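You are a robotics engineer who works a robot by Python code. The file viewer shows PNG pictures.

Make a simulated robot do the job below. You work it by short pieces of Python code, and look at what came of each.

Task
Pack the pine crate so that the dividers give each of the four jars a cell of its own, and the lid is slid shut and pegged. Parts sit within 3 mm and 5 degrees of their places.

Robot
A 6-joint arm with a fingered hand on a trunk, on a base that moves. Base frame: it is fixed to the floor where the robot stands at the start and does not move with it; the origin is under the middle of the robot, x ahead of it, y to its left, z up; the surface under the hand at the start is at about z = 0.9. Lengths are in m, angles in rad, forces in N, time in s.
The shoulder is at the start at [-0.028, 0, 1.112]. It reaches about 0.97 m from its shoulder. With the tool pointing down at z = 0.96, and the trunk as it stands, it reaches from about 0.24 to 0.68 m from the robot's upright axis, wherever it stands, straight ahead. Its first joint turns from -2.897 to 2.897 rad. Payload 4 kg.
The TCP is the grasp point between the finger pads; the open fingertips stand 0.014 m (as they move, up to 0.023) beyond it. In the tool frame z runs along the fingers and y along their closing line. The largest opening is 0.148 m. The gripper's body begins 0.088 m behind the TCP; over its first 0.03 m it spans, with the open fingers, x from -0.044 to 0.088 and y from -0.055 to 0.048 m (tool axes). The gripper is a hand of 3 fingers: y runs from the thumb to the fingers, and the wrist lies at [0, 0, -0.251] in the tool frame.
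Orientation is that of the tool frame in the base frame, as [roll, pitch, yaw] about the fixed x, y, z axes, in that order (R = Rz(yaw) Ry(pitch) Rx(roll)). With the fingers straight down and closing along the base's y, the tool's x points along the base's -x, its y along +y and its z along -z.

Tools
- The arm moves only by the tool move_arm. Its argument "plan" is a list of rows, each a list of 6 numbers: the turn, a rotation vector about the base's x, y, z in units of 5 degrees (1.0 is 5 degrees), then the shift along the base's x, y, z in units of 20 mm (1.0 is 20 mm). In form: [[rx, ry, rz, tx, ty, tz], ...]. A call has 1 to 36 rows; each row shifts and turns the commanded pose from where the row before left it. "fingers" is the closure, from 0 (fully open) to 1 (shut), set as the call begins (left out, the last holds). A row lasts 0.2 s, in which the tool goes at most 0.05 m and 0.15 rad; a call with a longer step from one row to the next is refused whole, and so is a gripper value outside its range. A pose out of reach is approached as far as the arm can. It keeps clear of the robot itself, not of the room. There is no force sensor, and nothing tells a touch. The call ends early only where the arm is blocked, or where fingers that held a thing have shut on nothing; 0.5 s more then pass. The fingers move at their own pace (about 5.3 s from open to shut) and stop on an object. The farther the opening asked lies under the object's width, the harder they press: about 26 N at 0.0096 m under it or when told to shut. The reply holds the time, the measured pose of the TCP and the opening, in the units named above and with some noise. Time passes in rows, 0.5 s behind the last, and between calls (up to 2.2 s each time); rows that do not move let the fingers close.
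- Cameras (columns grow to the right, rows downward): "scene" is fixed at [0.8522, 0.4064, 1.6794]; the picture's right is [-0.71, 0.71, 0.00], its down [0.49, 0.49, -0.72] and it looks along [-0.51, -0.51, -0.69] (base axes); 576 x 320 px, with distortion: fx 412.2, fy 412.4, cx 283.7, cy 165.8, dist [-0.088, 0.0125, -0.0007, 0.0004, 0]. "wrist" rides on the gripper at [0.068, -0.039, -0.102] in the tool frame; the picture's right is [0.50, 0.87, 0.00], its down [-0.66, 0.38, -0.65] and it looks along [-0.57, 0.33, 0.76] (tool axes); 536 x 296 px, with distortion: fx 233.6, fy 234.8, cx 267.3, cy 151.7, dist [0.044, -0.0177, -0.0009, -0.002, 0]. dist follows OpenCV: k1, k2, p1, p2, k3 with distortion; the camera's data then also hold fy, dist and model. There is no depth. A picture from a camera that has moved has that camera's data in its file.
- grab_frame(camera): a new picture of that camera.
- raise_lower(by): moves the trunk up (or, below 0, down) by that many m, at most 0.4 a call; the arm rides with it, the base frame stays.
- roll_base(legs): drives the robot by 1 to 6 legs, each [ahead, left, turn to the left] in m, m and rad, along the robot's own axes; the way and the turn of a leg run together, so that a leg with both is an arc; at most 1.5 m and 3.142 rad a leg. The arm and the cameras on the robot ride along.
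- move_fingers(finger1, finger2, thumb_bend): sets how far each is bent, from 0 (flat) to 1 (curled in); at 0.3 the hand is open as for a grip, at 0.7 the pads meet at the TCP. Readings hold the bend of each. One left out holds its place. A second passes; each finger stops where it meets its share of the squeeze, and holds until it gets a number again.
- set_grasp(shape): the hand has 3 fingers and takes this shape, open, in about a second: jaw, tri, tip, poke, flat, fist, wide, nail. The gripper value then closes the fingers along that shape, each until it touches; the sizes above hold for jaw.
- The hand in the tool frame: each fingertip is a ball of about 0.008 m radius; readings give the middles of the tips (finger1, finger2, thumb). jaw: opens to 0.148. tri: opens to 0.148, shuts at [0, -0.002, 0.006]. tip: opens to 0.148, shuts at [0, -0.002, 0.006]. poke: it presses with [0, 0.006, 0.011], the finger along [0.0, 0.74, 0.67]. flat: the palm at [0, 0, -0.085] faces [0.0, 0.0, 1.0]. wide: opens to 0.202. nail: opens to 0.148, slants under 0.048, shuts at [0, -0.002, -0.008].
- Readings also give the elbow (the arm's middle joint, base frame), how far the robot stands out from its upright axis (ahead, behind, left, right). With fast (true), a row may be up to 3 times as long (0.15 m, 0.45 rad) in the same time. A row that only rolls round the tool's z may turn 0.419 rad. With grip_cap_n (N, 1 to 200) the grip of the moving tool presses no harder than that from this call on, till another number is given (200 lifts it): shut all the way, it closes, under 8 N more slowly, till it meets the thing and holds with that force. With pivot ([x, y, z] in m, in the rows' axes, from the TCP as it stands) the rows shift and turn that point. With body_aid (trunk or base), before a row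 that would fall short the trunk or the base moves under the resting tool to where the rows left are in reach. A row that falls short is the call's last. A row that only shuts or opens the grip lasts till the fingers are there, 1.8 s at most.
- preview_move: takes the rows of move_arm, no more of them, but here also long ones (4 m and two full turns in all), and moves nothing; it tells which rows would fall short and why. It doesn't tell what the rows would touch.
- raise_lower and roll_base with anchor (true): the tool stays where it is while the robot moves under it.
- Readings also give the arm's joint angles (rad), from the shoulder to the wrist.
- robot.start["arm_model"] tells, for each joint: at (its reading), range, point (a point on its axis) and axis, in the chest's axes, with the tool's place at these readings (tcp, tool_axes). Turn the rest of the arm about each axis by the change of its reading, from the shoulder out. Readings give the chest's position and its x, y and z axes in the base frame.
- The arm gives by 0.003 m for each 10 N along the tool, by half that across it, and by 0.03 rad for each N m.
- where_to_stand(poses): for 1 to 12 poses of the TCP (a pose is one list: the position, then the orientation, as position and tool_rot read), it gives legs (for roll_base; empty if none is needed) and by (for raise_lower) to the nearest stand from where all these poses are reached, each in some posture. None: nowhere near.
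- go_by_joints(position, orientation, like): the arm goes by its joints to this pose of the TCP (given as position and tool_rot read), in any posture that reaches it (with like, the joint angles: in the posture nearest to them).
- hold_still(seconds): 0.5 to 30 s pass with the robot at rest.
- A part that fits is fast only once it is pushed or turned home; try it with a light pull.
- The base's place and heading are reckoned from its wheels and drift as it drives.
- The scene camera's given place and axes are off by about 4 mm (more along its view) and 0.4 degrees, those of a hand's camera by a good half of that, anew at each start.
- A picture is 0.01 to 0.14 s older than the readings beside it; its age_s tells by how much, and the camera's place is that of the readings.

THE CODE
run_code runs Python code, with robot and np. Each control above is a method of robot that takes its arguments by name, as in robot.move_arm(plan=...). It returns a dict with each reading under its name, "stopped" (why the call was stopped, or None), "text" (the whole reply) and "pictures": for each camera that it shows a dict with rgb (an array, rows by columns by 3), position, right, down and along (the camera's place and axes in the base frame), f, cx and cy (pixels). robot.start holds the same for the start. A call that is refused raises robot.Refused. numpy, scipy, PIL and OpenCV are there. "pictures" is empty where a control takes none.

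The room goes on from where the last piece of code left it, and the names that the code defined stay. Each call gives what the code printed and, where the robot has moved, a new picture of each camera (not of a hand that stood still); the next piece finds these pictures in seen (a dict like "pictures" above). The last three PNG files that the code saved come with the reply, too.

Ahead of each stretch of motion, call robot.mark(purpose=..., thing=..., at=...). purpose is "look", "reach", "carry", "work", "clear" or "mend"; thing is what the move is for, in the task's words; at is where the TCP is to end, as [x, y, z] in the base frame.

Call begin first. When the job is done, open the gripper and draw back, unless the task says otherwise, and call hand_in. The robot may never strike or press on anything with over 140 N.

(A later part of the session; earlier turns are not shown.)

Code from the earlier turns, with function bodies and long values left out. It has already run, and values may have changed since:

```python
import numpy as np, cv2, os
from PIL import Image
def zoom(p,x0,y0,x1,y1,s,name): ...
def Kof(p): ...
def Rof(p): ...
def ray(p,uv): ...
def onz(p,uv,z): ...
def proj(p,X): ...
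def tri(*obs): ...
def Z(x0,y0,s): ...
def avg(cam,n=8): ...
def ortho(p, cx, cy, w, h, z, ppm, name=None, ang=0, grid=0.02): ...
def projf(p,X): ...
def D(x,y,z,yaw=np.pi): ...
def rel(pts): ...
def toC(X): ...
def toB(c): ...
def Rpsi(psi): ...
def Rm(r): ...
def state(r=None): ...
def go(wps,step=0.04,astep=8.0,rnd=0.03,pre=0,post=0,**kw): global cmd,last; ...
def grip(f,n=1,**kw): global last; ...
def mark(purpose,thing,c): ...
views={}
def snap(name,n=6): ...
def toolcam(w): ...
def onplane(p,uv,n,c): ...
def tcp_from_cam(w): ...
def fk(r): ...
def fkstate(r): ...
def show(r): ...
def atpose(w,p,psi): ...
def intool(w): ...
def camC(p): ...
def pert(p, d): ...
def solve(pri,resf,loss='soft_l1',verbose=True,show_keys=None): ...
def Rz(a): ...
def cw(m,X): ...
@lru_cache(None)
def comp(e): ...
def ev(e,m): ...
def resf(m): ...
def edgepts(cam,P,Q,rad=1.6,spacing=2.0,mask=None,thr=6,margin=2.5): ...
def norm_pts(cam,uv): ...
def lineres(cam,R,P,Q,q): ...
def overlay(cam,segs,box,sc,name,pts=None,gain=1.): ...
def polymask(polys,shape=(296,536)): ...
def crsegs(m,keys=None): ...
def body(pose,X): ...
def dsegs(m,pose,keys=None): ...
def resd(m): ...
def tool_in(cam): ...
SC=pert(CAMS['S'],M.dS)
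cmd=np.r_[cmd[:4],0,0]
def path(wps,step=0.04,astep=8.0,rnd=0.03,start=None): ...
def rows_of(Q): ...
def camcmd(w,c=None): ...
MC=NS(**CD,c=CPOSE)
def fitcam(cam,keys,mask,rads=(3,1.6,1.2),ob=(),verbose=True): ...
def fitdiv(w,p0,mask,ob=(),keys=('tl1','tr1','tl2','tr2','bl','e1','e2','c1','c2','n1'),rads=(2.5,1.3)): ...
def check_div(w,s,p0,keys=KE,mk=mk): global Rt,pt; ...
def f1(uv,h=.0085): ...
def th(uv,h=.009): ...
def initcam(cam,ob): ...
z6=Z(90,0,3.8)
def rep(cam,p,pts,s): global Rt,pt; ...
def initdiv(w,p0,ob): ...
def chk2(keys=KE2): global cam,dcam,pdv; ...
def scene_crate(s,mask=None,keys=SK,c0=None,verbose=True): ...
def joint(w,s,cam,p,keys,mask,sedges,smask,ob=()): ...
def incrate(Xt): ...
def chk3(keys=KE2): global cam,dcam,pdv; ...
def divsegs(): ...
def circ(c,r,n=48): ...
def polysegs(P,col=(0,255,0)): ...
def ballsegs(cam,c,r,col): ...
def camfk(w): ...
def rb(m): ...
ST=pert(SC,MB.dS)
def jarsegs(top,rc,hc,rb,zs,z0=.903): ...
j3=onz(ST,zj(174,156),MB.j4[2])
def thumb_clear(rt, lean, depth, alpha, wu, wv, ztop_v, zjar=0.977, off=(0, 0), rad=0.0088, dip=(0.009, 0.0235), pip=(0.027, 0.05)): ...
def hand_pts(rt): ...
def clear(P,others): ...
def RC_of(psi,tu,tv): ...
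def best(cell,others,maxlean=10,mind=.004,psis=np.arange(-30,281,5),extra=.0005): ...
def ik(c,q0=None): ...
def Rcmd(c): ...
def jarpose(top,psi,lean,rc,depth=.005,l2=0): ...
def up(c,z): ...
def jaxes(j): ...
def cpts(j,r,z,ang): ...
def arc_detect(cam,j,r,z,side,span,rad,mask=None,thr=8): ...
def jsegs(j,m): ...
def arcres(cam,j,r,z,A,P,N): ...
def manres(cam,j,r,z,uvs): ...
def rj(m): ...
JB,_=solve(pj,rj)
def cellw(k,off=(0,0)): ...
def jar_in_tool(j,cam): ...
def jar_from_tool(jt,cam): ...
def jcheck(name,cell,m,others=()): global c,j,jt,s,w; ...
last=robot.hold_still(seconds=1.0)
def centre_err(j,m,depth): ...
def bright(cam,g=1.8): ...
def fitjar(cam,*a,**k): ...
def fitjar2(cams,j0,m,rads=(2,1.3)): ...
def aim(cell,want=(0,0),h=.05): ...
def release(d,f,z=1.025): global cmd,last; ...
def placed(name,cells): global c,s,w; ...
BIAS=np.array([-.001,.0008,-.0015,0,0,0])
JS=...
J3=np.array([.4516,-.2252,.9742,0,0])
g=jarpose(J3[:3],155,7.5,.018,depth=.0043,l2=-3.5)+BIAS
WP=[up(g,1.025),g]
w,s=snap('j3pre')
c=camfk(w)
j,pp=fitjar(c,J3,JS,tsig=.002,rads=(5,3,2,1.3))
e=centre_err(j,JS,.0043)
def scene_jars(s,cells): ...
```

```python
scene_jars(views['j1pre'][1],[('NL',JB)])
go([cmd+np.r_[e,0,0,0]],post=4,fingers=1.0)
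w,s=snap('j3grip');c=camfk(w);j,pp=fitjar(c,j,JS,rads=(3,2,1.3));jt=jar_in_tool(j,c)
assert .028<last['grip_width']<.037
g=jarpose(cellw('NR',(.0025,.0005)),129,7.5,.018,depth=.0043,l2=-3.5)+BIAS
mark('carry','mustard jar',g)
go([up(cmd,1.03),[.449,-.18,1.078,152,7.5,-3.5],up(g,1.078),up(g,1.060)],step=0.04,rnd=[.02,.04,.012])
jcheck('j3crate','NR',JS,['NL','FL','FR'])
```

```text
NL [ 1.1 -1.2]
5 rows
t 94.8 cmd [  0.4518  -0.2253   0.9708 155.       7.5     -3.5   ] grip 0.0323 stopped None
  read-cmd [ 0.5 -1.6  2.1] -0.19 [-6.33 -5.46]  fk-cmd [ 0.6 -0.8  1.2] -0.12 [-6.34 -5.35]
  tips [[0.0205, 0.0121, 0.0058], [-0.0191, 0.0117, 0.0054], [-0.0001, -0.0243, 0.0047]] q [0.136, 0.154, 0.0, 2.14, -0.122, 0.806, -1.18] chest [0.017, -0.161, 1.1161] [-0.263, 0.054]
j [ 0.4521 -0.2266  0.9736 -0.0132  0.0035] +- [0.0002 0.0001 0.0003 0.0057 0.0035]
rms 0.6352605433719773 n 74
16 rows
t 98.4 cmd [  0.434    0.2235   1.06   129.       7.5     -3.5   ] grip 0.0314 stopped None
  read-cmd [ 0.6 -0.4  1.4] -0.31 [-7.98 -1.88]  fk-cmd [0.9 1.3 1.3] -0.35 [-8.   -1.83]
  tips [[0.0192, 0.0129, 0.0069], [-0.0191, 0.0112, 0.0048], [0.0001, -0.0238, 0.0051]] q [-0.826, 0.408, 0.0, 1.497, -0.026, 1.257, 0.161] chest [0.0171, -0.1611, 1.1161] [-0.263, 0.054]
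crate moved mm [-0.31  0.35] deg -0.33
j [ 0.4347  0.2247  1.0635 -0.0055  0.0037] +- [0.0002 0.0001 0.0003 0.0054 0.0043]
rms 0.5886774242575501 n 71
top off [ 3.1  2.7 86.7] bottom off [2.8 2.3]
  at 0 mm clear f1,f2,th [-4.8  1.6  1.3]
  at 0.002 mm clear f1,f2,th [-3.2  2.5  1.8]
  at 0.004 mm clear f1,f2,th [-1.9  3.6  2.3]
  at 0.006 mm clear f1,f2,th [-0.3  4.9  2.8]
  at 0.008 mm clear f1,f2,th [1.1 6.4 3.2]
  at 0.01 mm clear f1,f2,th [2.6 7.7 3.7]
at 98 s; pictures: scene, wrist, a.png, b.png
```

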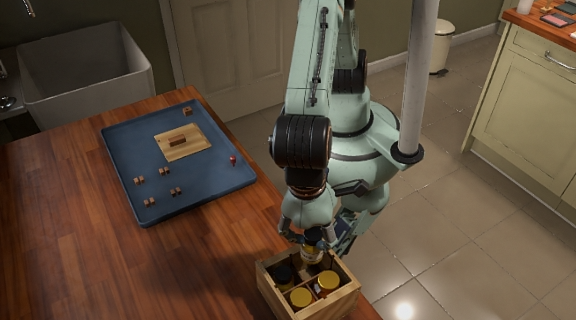

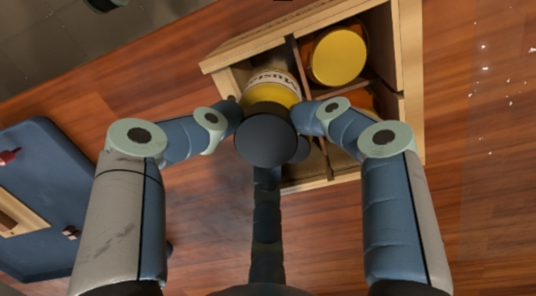

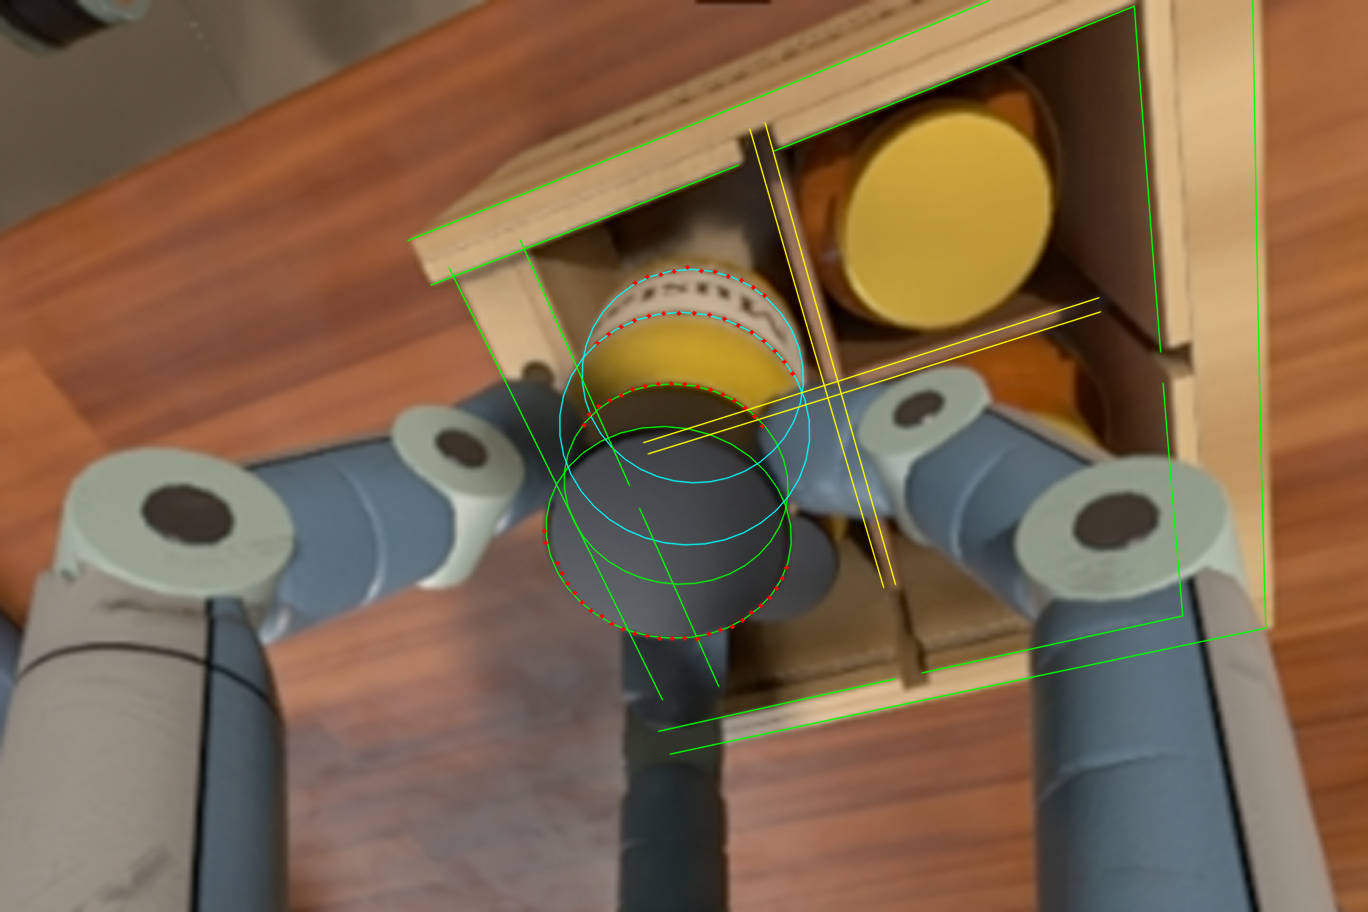

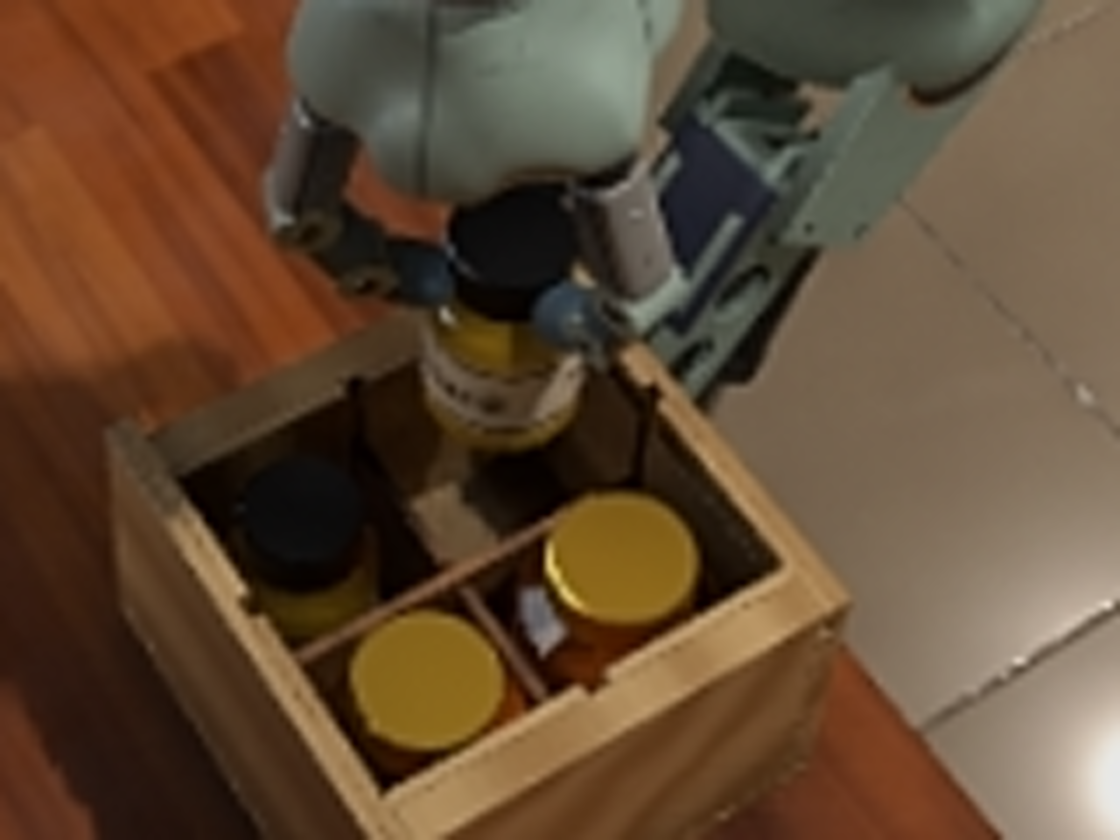

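```python
KT=['nearO','farO','backO','nearI1','nearI2','farI1','farI2','backI1','backI2','frontO','frontI1','frontI2','endN','endF']
mkj=polymask([[(85,296),(100,120),(140,112),(195,104),(240,95),(245,70),(300,70),(305,96),(350,94),(415,122),(450,296),(358,296),(358,165),(315,140),(310,165),(285,168),(285,296)]])
cf,_=fitcam(c,KT,mkj,verbose=False);print('cam corr',cf['position']-c['position'])
jn,_=fitjar(cf,np.r_[cellw('NL')+[-.002,-.002,0],0,0],JB,tsig=.002,verbose=False);print('NL',(jn[:3]-cellw('NL'))*1e3)
print('held',(jar_from_tool(jt,cf)[:3]-cellw('NR'))*1e3)
g=cmd+[-.0012,-.0008,0,0,0,0]
go([up(g,1.055),up(g,1.060-.074)],step=0.012,rnd=.003)
w,s=snap('j3in');c=camfk(w);cf,pts=fitcam(c,KT,mkj,verbose=False);j=jar_from_tool(jt,cf);print('held',(j[:3]-cellw('NR'))*1e3)
overlay(cf,jsegs(j,JS)[:72]+jsegs(jn,JB)[:36]+crsegs(MC,KT),(90,0,450,240),3.8,'a.png',pts,gain=1.3);zoom(s,240,200,400,320,7,'b.png')
```

```text
cam corr [ 0.0003 -0.0018 -0.0009]
NL [-0.202  -1.9721 -5.3975]
held [ 3.2831  1.2023 85.6512]
9 rows
t 100.5 cmd [  0.4328   0.2227   0.986  129.       7.5     -3.5   ] grip 0.0315 stopped None
  read-cmd [ 0.9 -1.7  1.9] -0.31 [-7.89 -1.81]  fk-cmd [ 1.4 -1.1  2.1] -0.35 [-7.99 -1.8 ]
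  tips [[0.0192, 0.0129, 0.0069], [-0.0191, 0.0112, 0.0048], [0.0001, -0.0238, 0.0051]] q [-0.808, 0.48, 0.0, 1.602, -0.028, 1.079, 0.148] chest [0.0171, -0.1609, 1.1161] [-0.263, 0.054]
held [ 1.8633 -1.0448 13.1349]
at 100 s; pictures: scene, wrist, a.png, b.png
```

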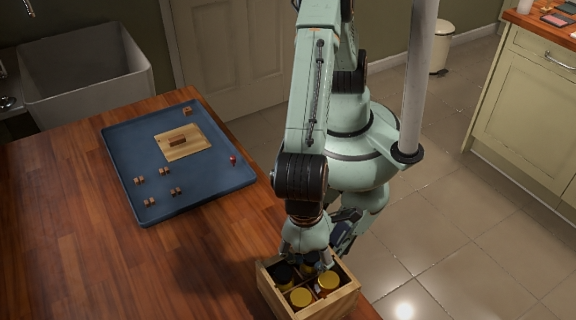

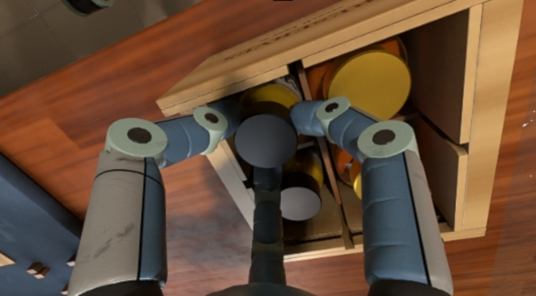

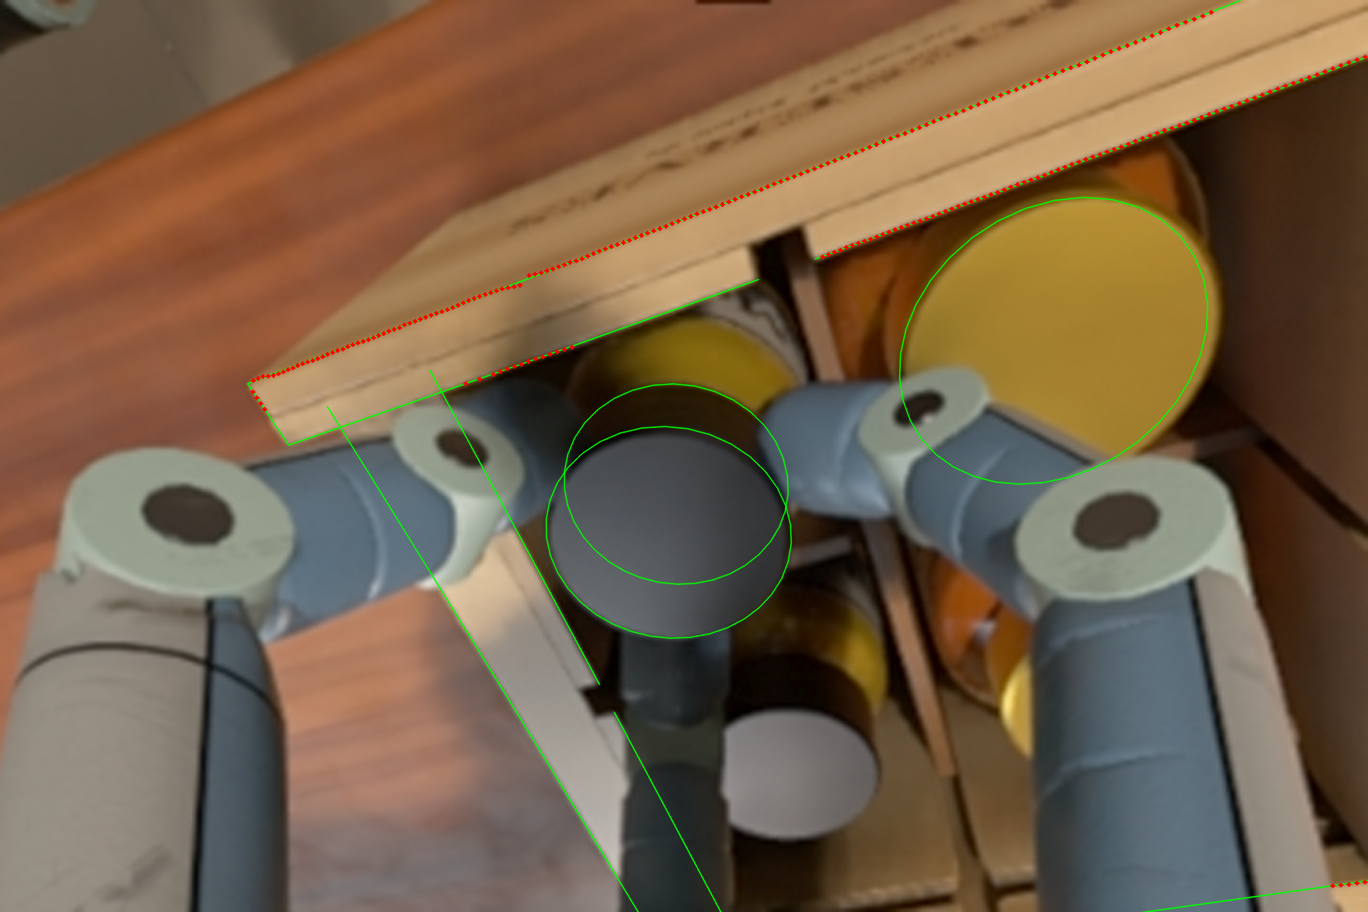

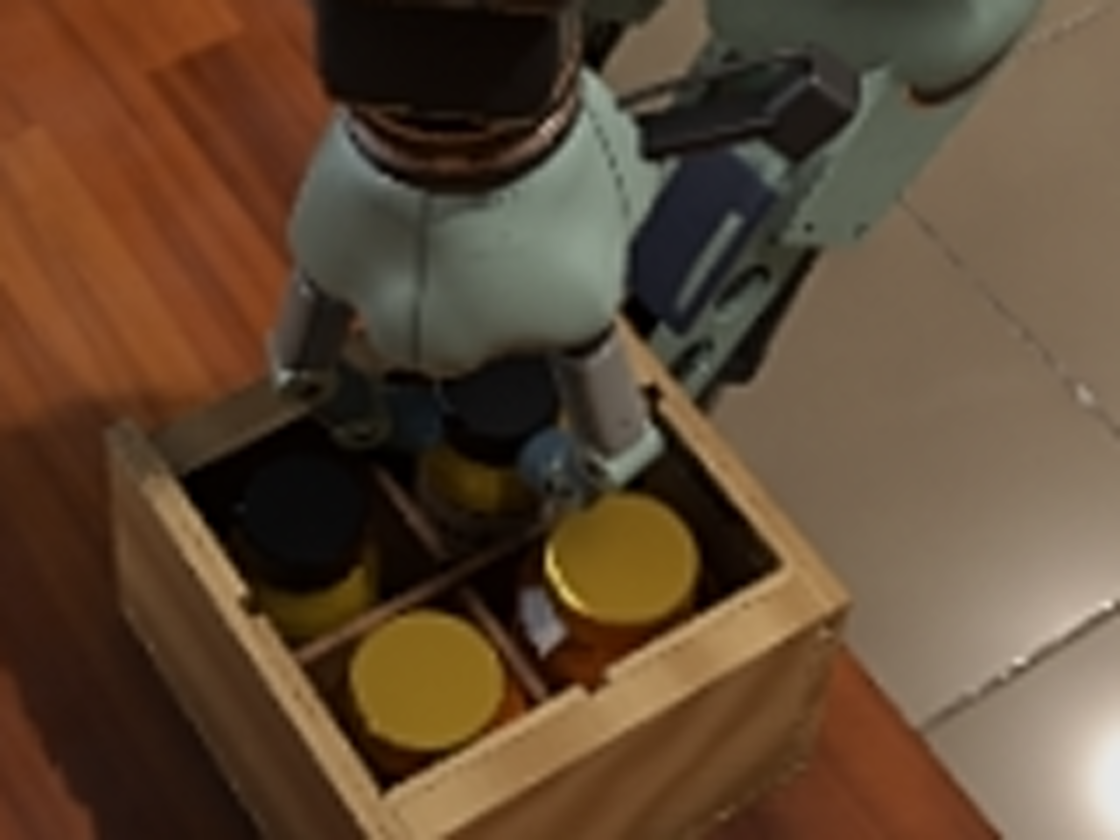

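```python
go([cmd+[0,.0008,-.0068,0,0,0]],step=0.006)
mark('clear','mustard jar',up(cmd,1.025))
release(np.array([.0006,.0005,0,0,0,0]),0.742)
placed('j3done',[('NR',JS),('FR',JS),('NL',JB)])
zoom(s,240,200,400,320,7,'b.png')
zoom(views['j3pre'][0],10,30,230,210,6,'c.png')
```

```text
4 rows
t 101.5 cmd [  0.4328   0.2235   0.9792 129.       7.5     -3.5   ] grip 0.0317 stopped None
  read-cmd [ 1.2 -1.5  2.8] -0.37 [-8.03 -1.54]  fk-cmd [ 0.9 -1.7  2.6] -0.41 [-8.06 -1.54]
  tips [[0.0192, 0.0129, 0.0069], [-0.0191, 0.0112, 0.0048], [0.0, -0.0218, 0.0048]] q [-0.806, 0.487, 0.0, 1.611, -0.024, 1.061, 0.145] chest [0.0168, -0.1615, 1.1162] [-0.263, 0.054]
t 103.9 cmd [  0.4334   0.224    1.025  129.       7.5     -3.5   ] grip 0.0371 stopped None
  read-cmd [-0.3 -2.4  2. ] -0.43 [-8.02 -1.82]  fk-cmd [ 0.5 -1.6  1.9] -0.41 [-8.   -1.76]
  tips [[0.0228, 0.0137, 0.006], [-0.0233, 0.0135, 0.0066], [-0.0001, -0.027, 0.0063]] q [-0.817, 0.435, 0.0, 1.557, -0.026, 1.169, 0.155] chest [0.017, -0.1611, 1.1161] [-0.263, 0.054]
crate moved mm [-0.26  0.49] deg -0.33
NR [-2.   1.9  8.8] [ 0.0001 -0.0001]
FR [ 1.4 -1.5 -0.8] [ 0.0001 -0.    ]
NL [ 0.2  1.5 -2. ] [-0.  0.]
at 104 s; pictures: scene, wrist, a.png, b.png, c.png
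```

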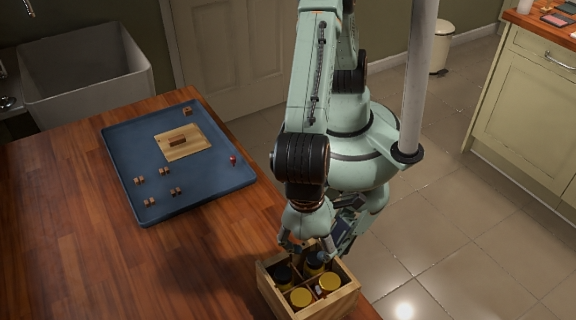

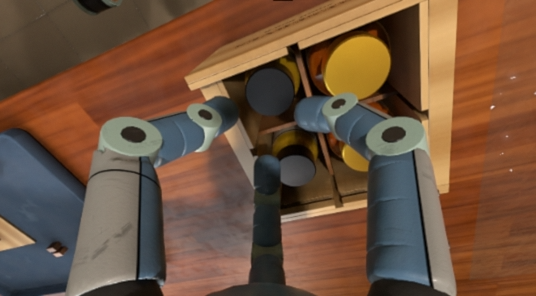

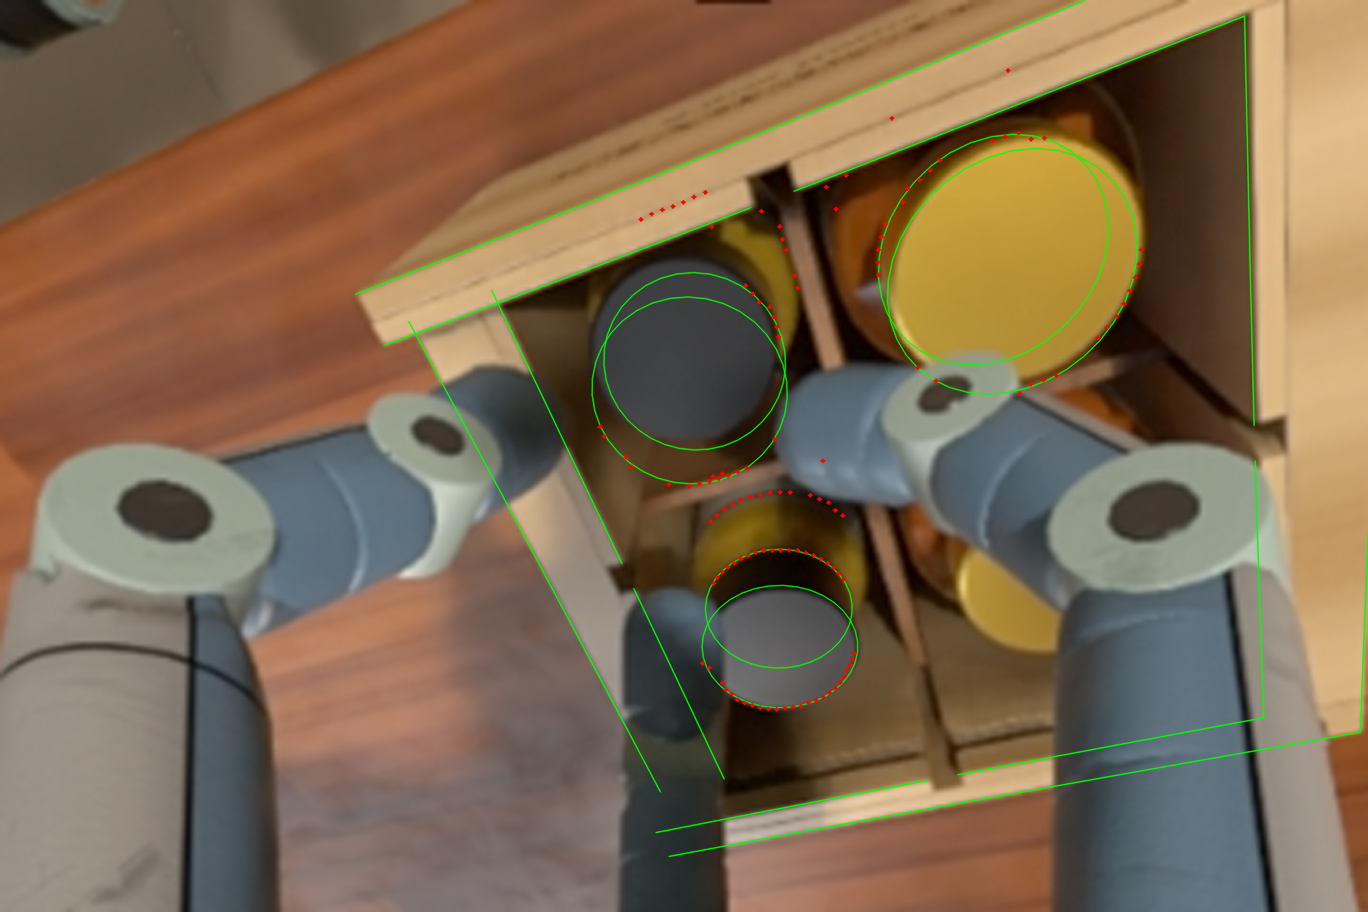

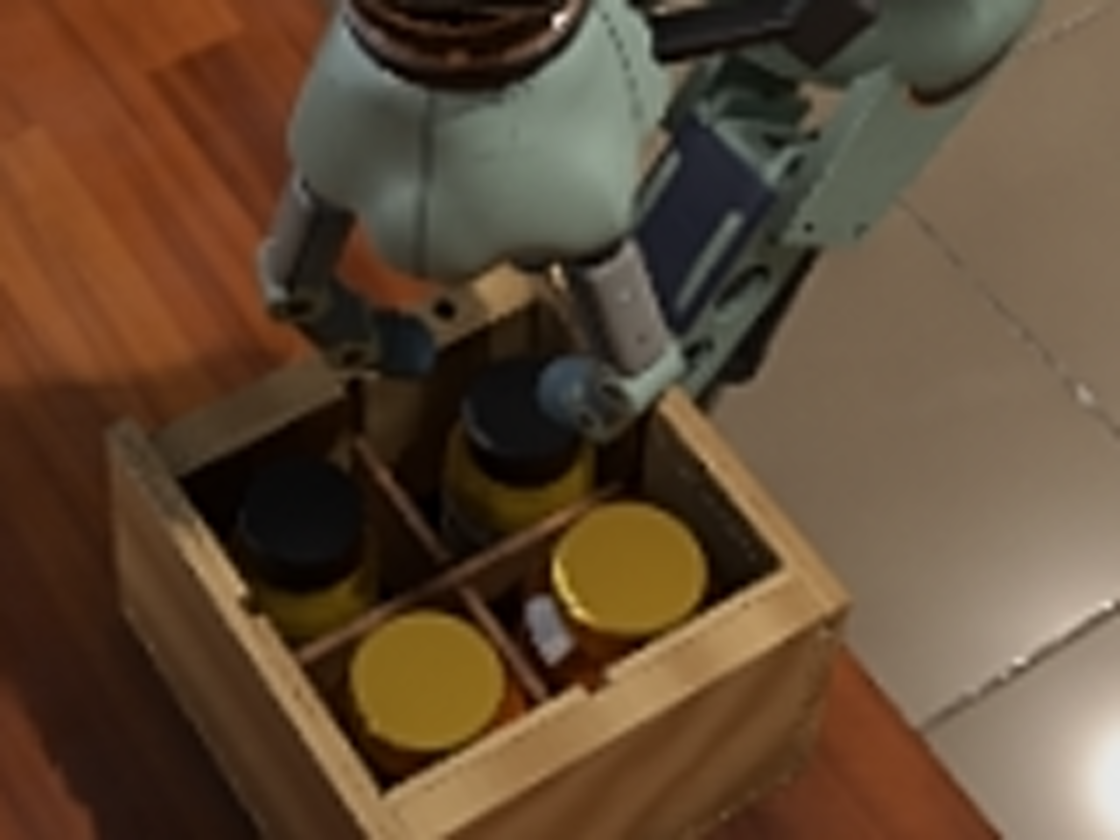

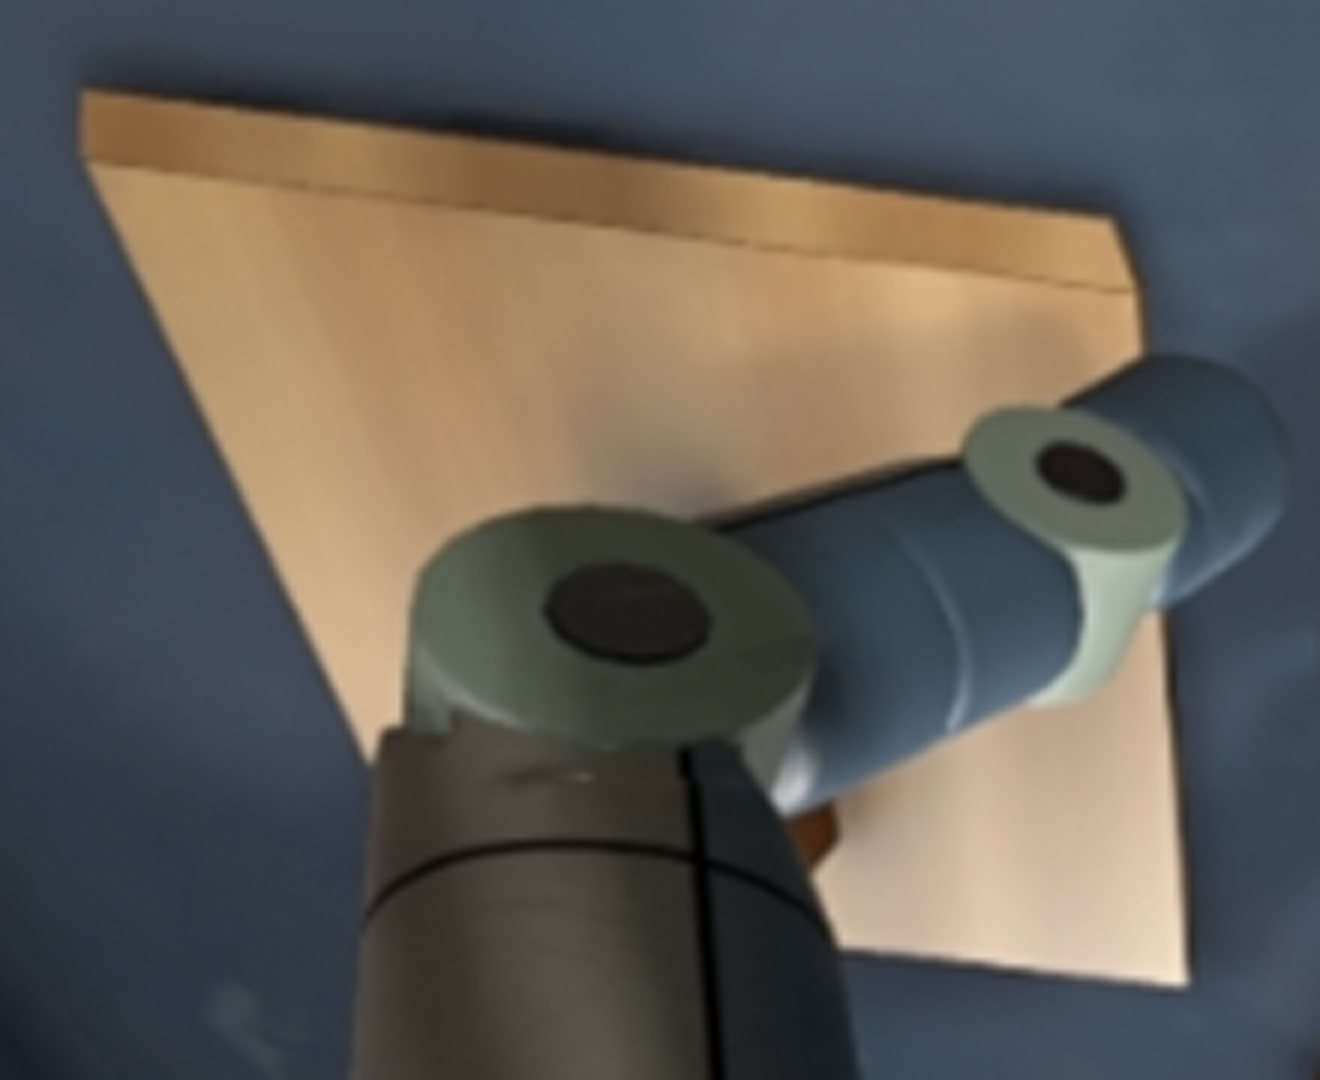

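```python
mko=polymask([[(78,296),(95,120),(140,112),(195,98),(240,92),(242,125),(225,150),(165,180),(165,296)],[(248,296),(250,155),(285,155),(288,296)],[(292,100),(350,90),(425,120),(455,296),(365,296),(365,165),(300,135)]])
cf,_=fitcam(c,KT,mko,verbose=False);print('cam corr',cf['position']-c['position'])
sg=[]
for k,m_,uv in[('NR',JS,[(591,350),(617,417),(690,442),(750,415),(777,350),(685,256)]),('NL',JB,[(1143,230),(1110,330),(1040,384),(888,290),(1030,131),(935,175)])]:
    for zs in(.01,.0002):
        m,_=solve({'j':(np.r_[cellw(k),0,0],np.array([.01,.01,zs,.001,.001]))},lambda m:manres(cf,m.j,m_.rc,.0005,np.array([z6(*u) for u in uv]))/.4,verbose=False);print(k,(m.j[:3]-cellw(k))*1e3)
    sg+=jsegs(m.j,m_)[:72]
    if k=='NR':JNR=m.j
overlay(cf,sg,(200,20,420,200),5,'a.png',gain=1.6);overlay(dict(SC,rgb=s['rgb']),sg,(250,220,370,320),10,'b.png',gain=1.6)
```

```text
cam corr [-0.0003 -0.0014 -0.0006]
NR [-6.1774  1.0606 -1.9806]
NR [-6.8541  1.3221 -0.0427]
NL [-3.1718  0.5675  4.2079]
NL [-2.1547  1.4946  0.0912]
at 104 s; pictures: a.png, b.png
```

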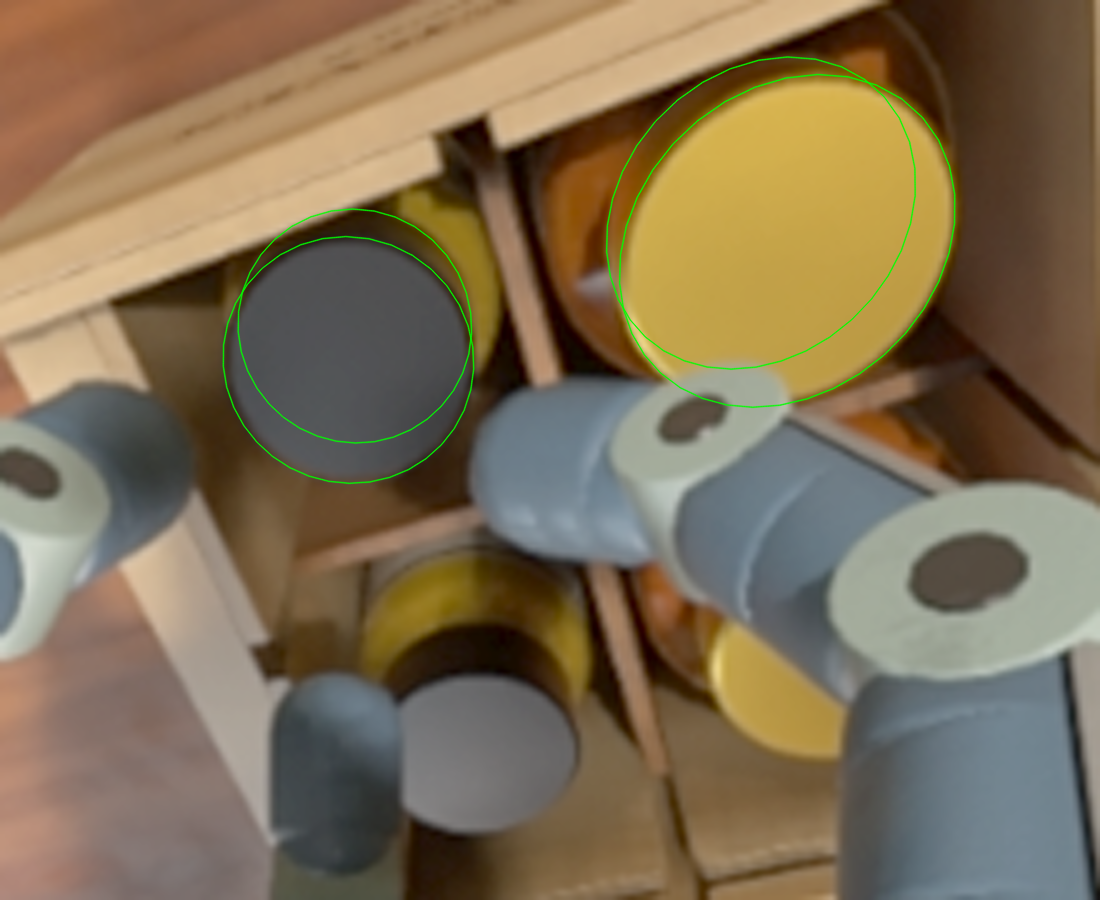

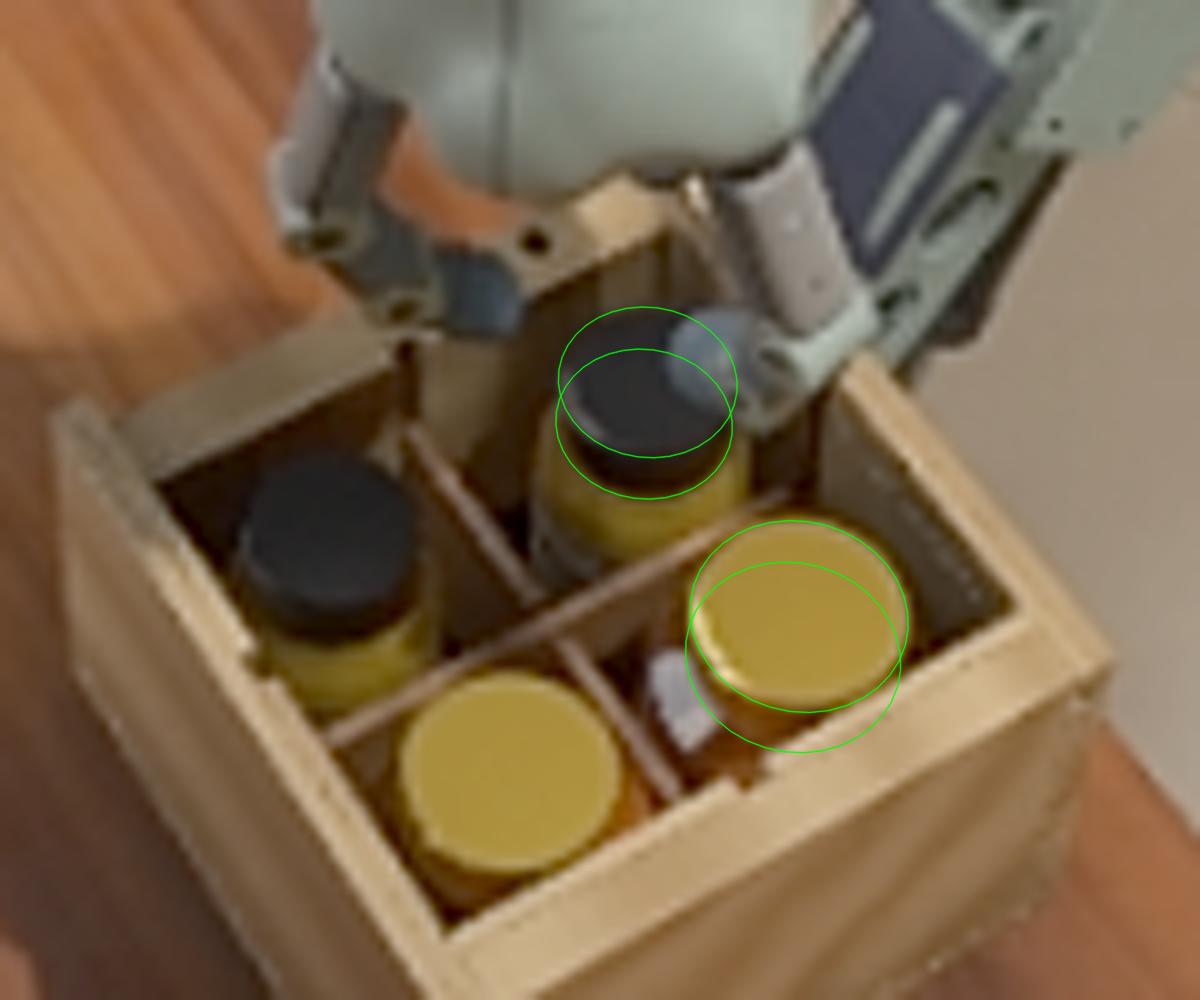

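```python
B3=np.array([-.0008,.0020,-.0016])
a=np.r_[JNR[:2]+[-.001,0],.9769+.0135-.002]+B3;b=a+[.0078,-.0012,0]
mark('mend','mustard jar',b)
go([np.r_[a[:2],1.0,140,0,0]],step=0.012,astep=4,fingers=0.95)
w,s=snap('nudge0');c=camfk(w);pt,Rt=tool_in(c);T=np.array(last['fingertips'])@Rt.T+pt;print('tips from cap',(T-JNR[:3]-[0,0,.008])*1e3)
dz=(T[:,2]-.008-.9769).mean()+.002;print(dz);assert .007<dz<.016
a=cmd+[0,0,-dz,0,0,0];b=a+[.0078,-.0012,0,0,0,0]
Q=np.r_[path([a],.005),path([b],.002,start=a)];last=robot.move_arm(plan=rows_of(Q));cmd=Q[-1].copy();show(last)
w,s=snap('nudge1');c=camfk(w)
sg=jsegs(np.r_[cellw('NR'),0,0],JS)
overlay(c,sg+crsegs(MC,KT),(160,20,400,220),5,'a.png',gain=1.6);overlay(dict(SC,rgb=s['rgb']),sg,(250,220,370,320),10,'b.png',gain=1.6)
```

```text
6 rows
t 105.5 cmd [  0.423    0.2255   1.     140.       0.       0.    ] grip 0.0065 stopped None
  read-cmd [-0.6 -1.3  1.8] -0.20 [-0.01 -0.19]  fk-cmd [-0.6 -1.2  1.2] -0.24 [-0.07 -0.17]
  tips [[0.0104, 0.0068, 0.0057], [-0.0101, 0.0063, 0.0061], [0.0004, -0.0126, 0.0056]] q [-0.873, 0.384, 0.0, 1.728, -0.138, 0.944, 0.084] chest [0.0171, -0.161, 1.1161] [-0.263, 0.054]
tips from cap [[ -5.9752  12.6486  10.7163]
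 [  9.3497  -0.9773  10.3377]
 [-10.8742  -8.6197  10.8861]]
0.01252381213878976
t 108.8 cmd [  0.4308   0.2243   0.9875 140.       0.       0.    ] grip 0.0063 stopped None
  read-cmd [ 0.1 -2.5  6.5] -0.20 [-0.1  -0.11]  fk-cmd [ 0.6 -1.1  6.9] -0.32 [-0.07  0.03]
  tips [[0.01, 0.0056, 0.0055], [-0.0101, 0.0063, 0.0061], [-0.0003, -0.0111, 0.0061]] q [-0.855, 0.403, 0.0, 1.717, -0.134, 0.932, 0.066] chest [0.0165, -0.162, 1.1156] [-0.263, 0.054]
at 109 s; pictures: scene, wrist, a.png, b.png
```

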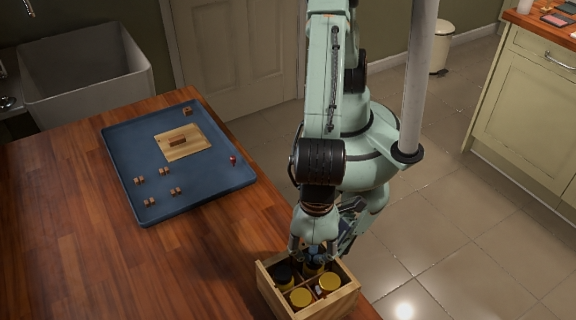

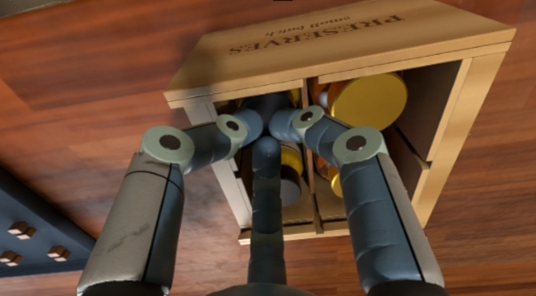

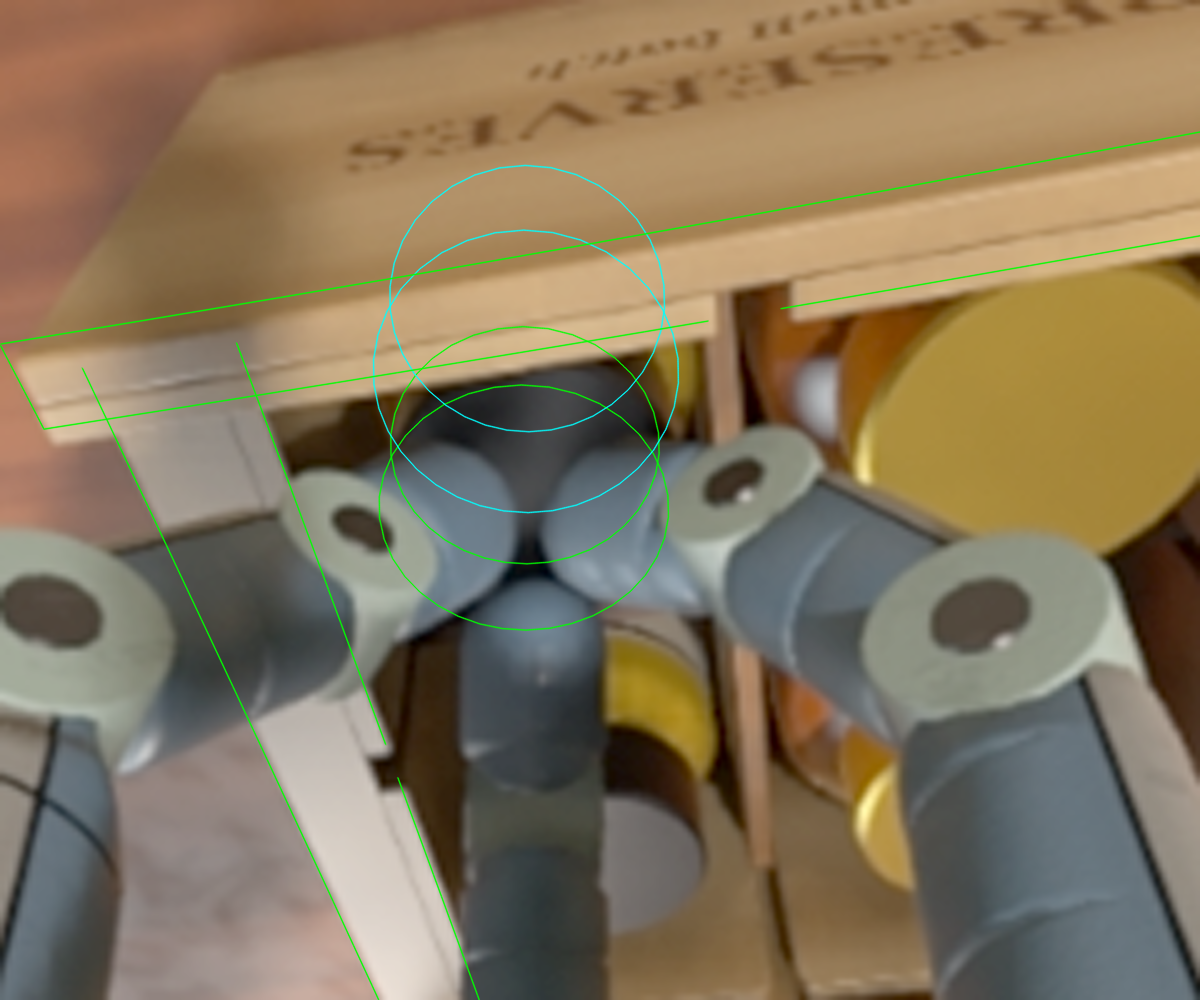

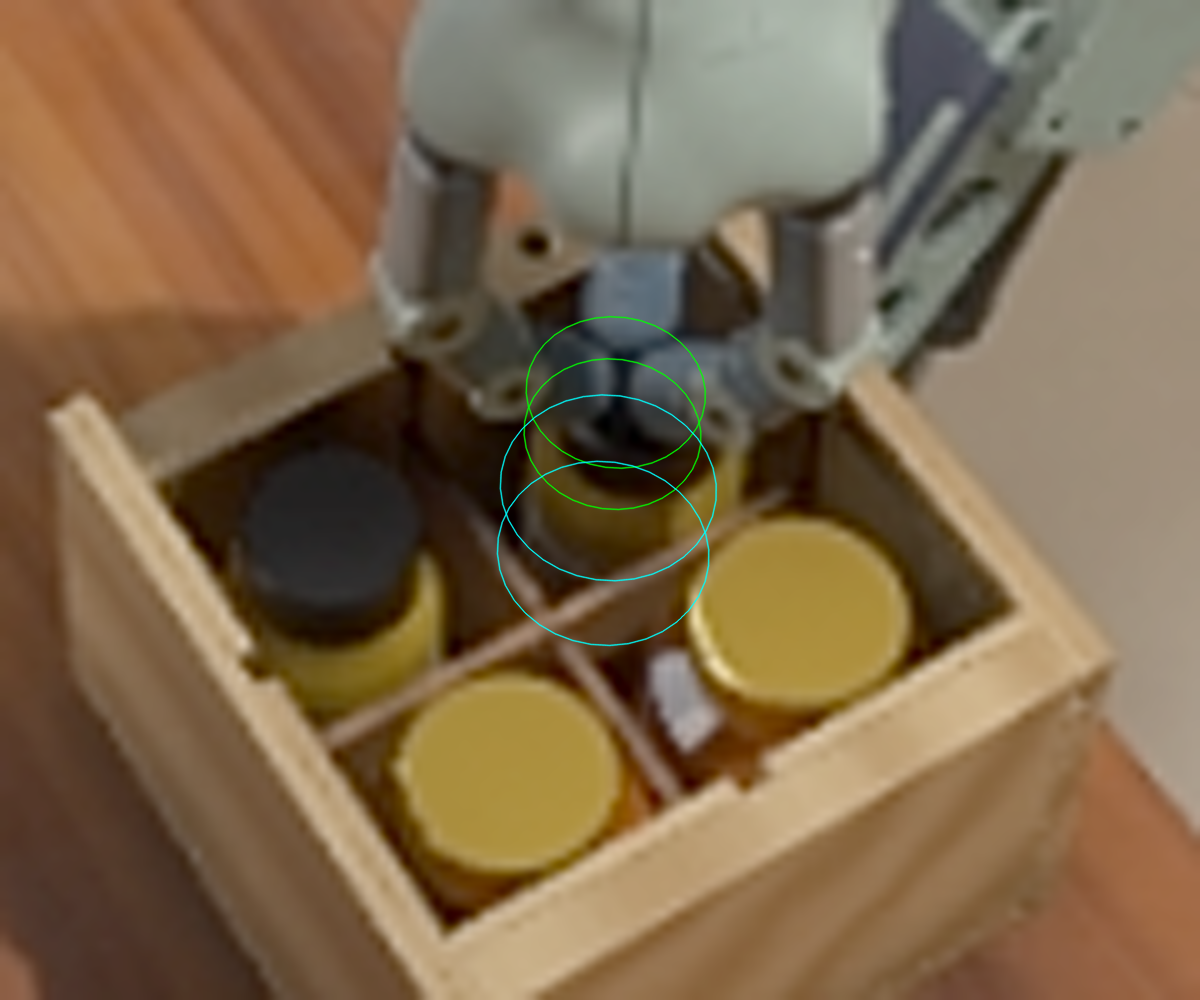

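```python
print(last['chest axes'],views['nudge0'][0]['r']['chest axes'])
mkc_=polymask([[(78,296),(140,128),(170,122),(215,118),(232,106),(310,104),(330,118),(380,126),(445,296),(355,296),(335,175),(283,145),(287,296),(248,296),(248,145),(225,165),(188,185),(165,296)]])
for nm,fn in(('nudge0','a.png'),('nudge1','b.png')):
    w_,s_=views[nm];c_=camfk(w_)
    if nm=='nudge1':c_=initcam(c_,[('-a,-B,0',Z(160,20,5)(56,446)),('-a,vs+st,0',Z(160,20,5)(795,322)),('-A,B,0',(517,29)),('A,-B,0',(240,244))])
    cf,pts=fitcam(c_,KT,mkc_,verbose=False);pt,Rt=tool_in(cf);print(nm,'tool',pt,'fk',fkstate(w_['r'])[0]);print((np.array(w_['r']['fingertips'])@Rt.T+pt-cellw('NR'))*1e3)
    overlay(cf,jsegs(JNR,JS)[:72]+crsegs(MC,KT),(200,60,340,180),8,fn,gain=1.9)
ims=[]
for nm in('nudge0','nudge1'):
    overlay(dict(SC,rgb=views[nm][1]['rgb']),jsegs(JNR,JS)[36:108],(290,235,335,285),14,'t.png',gain=2);ims.append(np.array(Image.open('t.png')))
os.remove('t.png');Image.fromarray(np.hstack(ims)).save('c.png')
```

```text
[[0.9625, -0.2303, -0.1433], [0.2328, 0.9725, 0.0005], [0.1392, -0.0338, 0.9897]] [[0.9624, -0.2303, -0.144], [0.2328, 0.9725, 0.0], [0.1401, -0.0335, 0.9896]]
nudge0 tool [0.4232 0.2239 1.0014] fk [0.4224 0.2243 1.0012]
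[[-12.0118  13.7     18.918 ]
 [  3.2962   0.0564  18.4914]
 [-16.9398  -7.5623  18.9047]]
nudge1 tool [0.4302 0.2223 0.9935] fk [0.4314 0.2232 0.9944]
[[-5.384  10.863  11.2375]
 [10.3812 -1.6225 10.5819]
 [-8.357  -8.5271 10.5138]]
at 109 s; pictures: a.png, b.png, c.png
```

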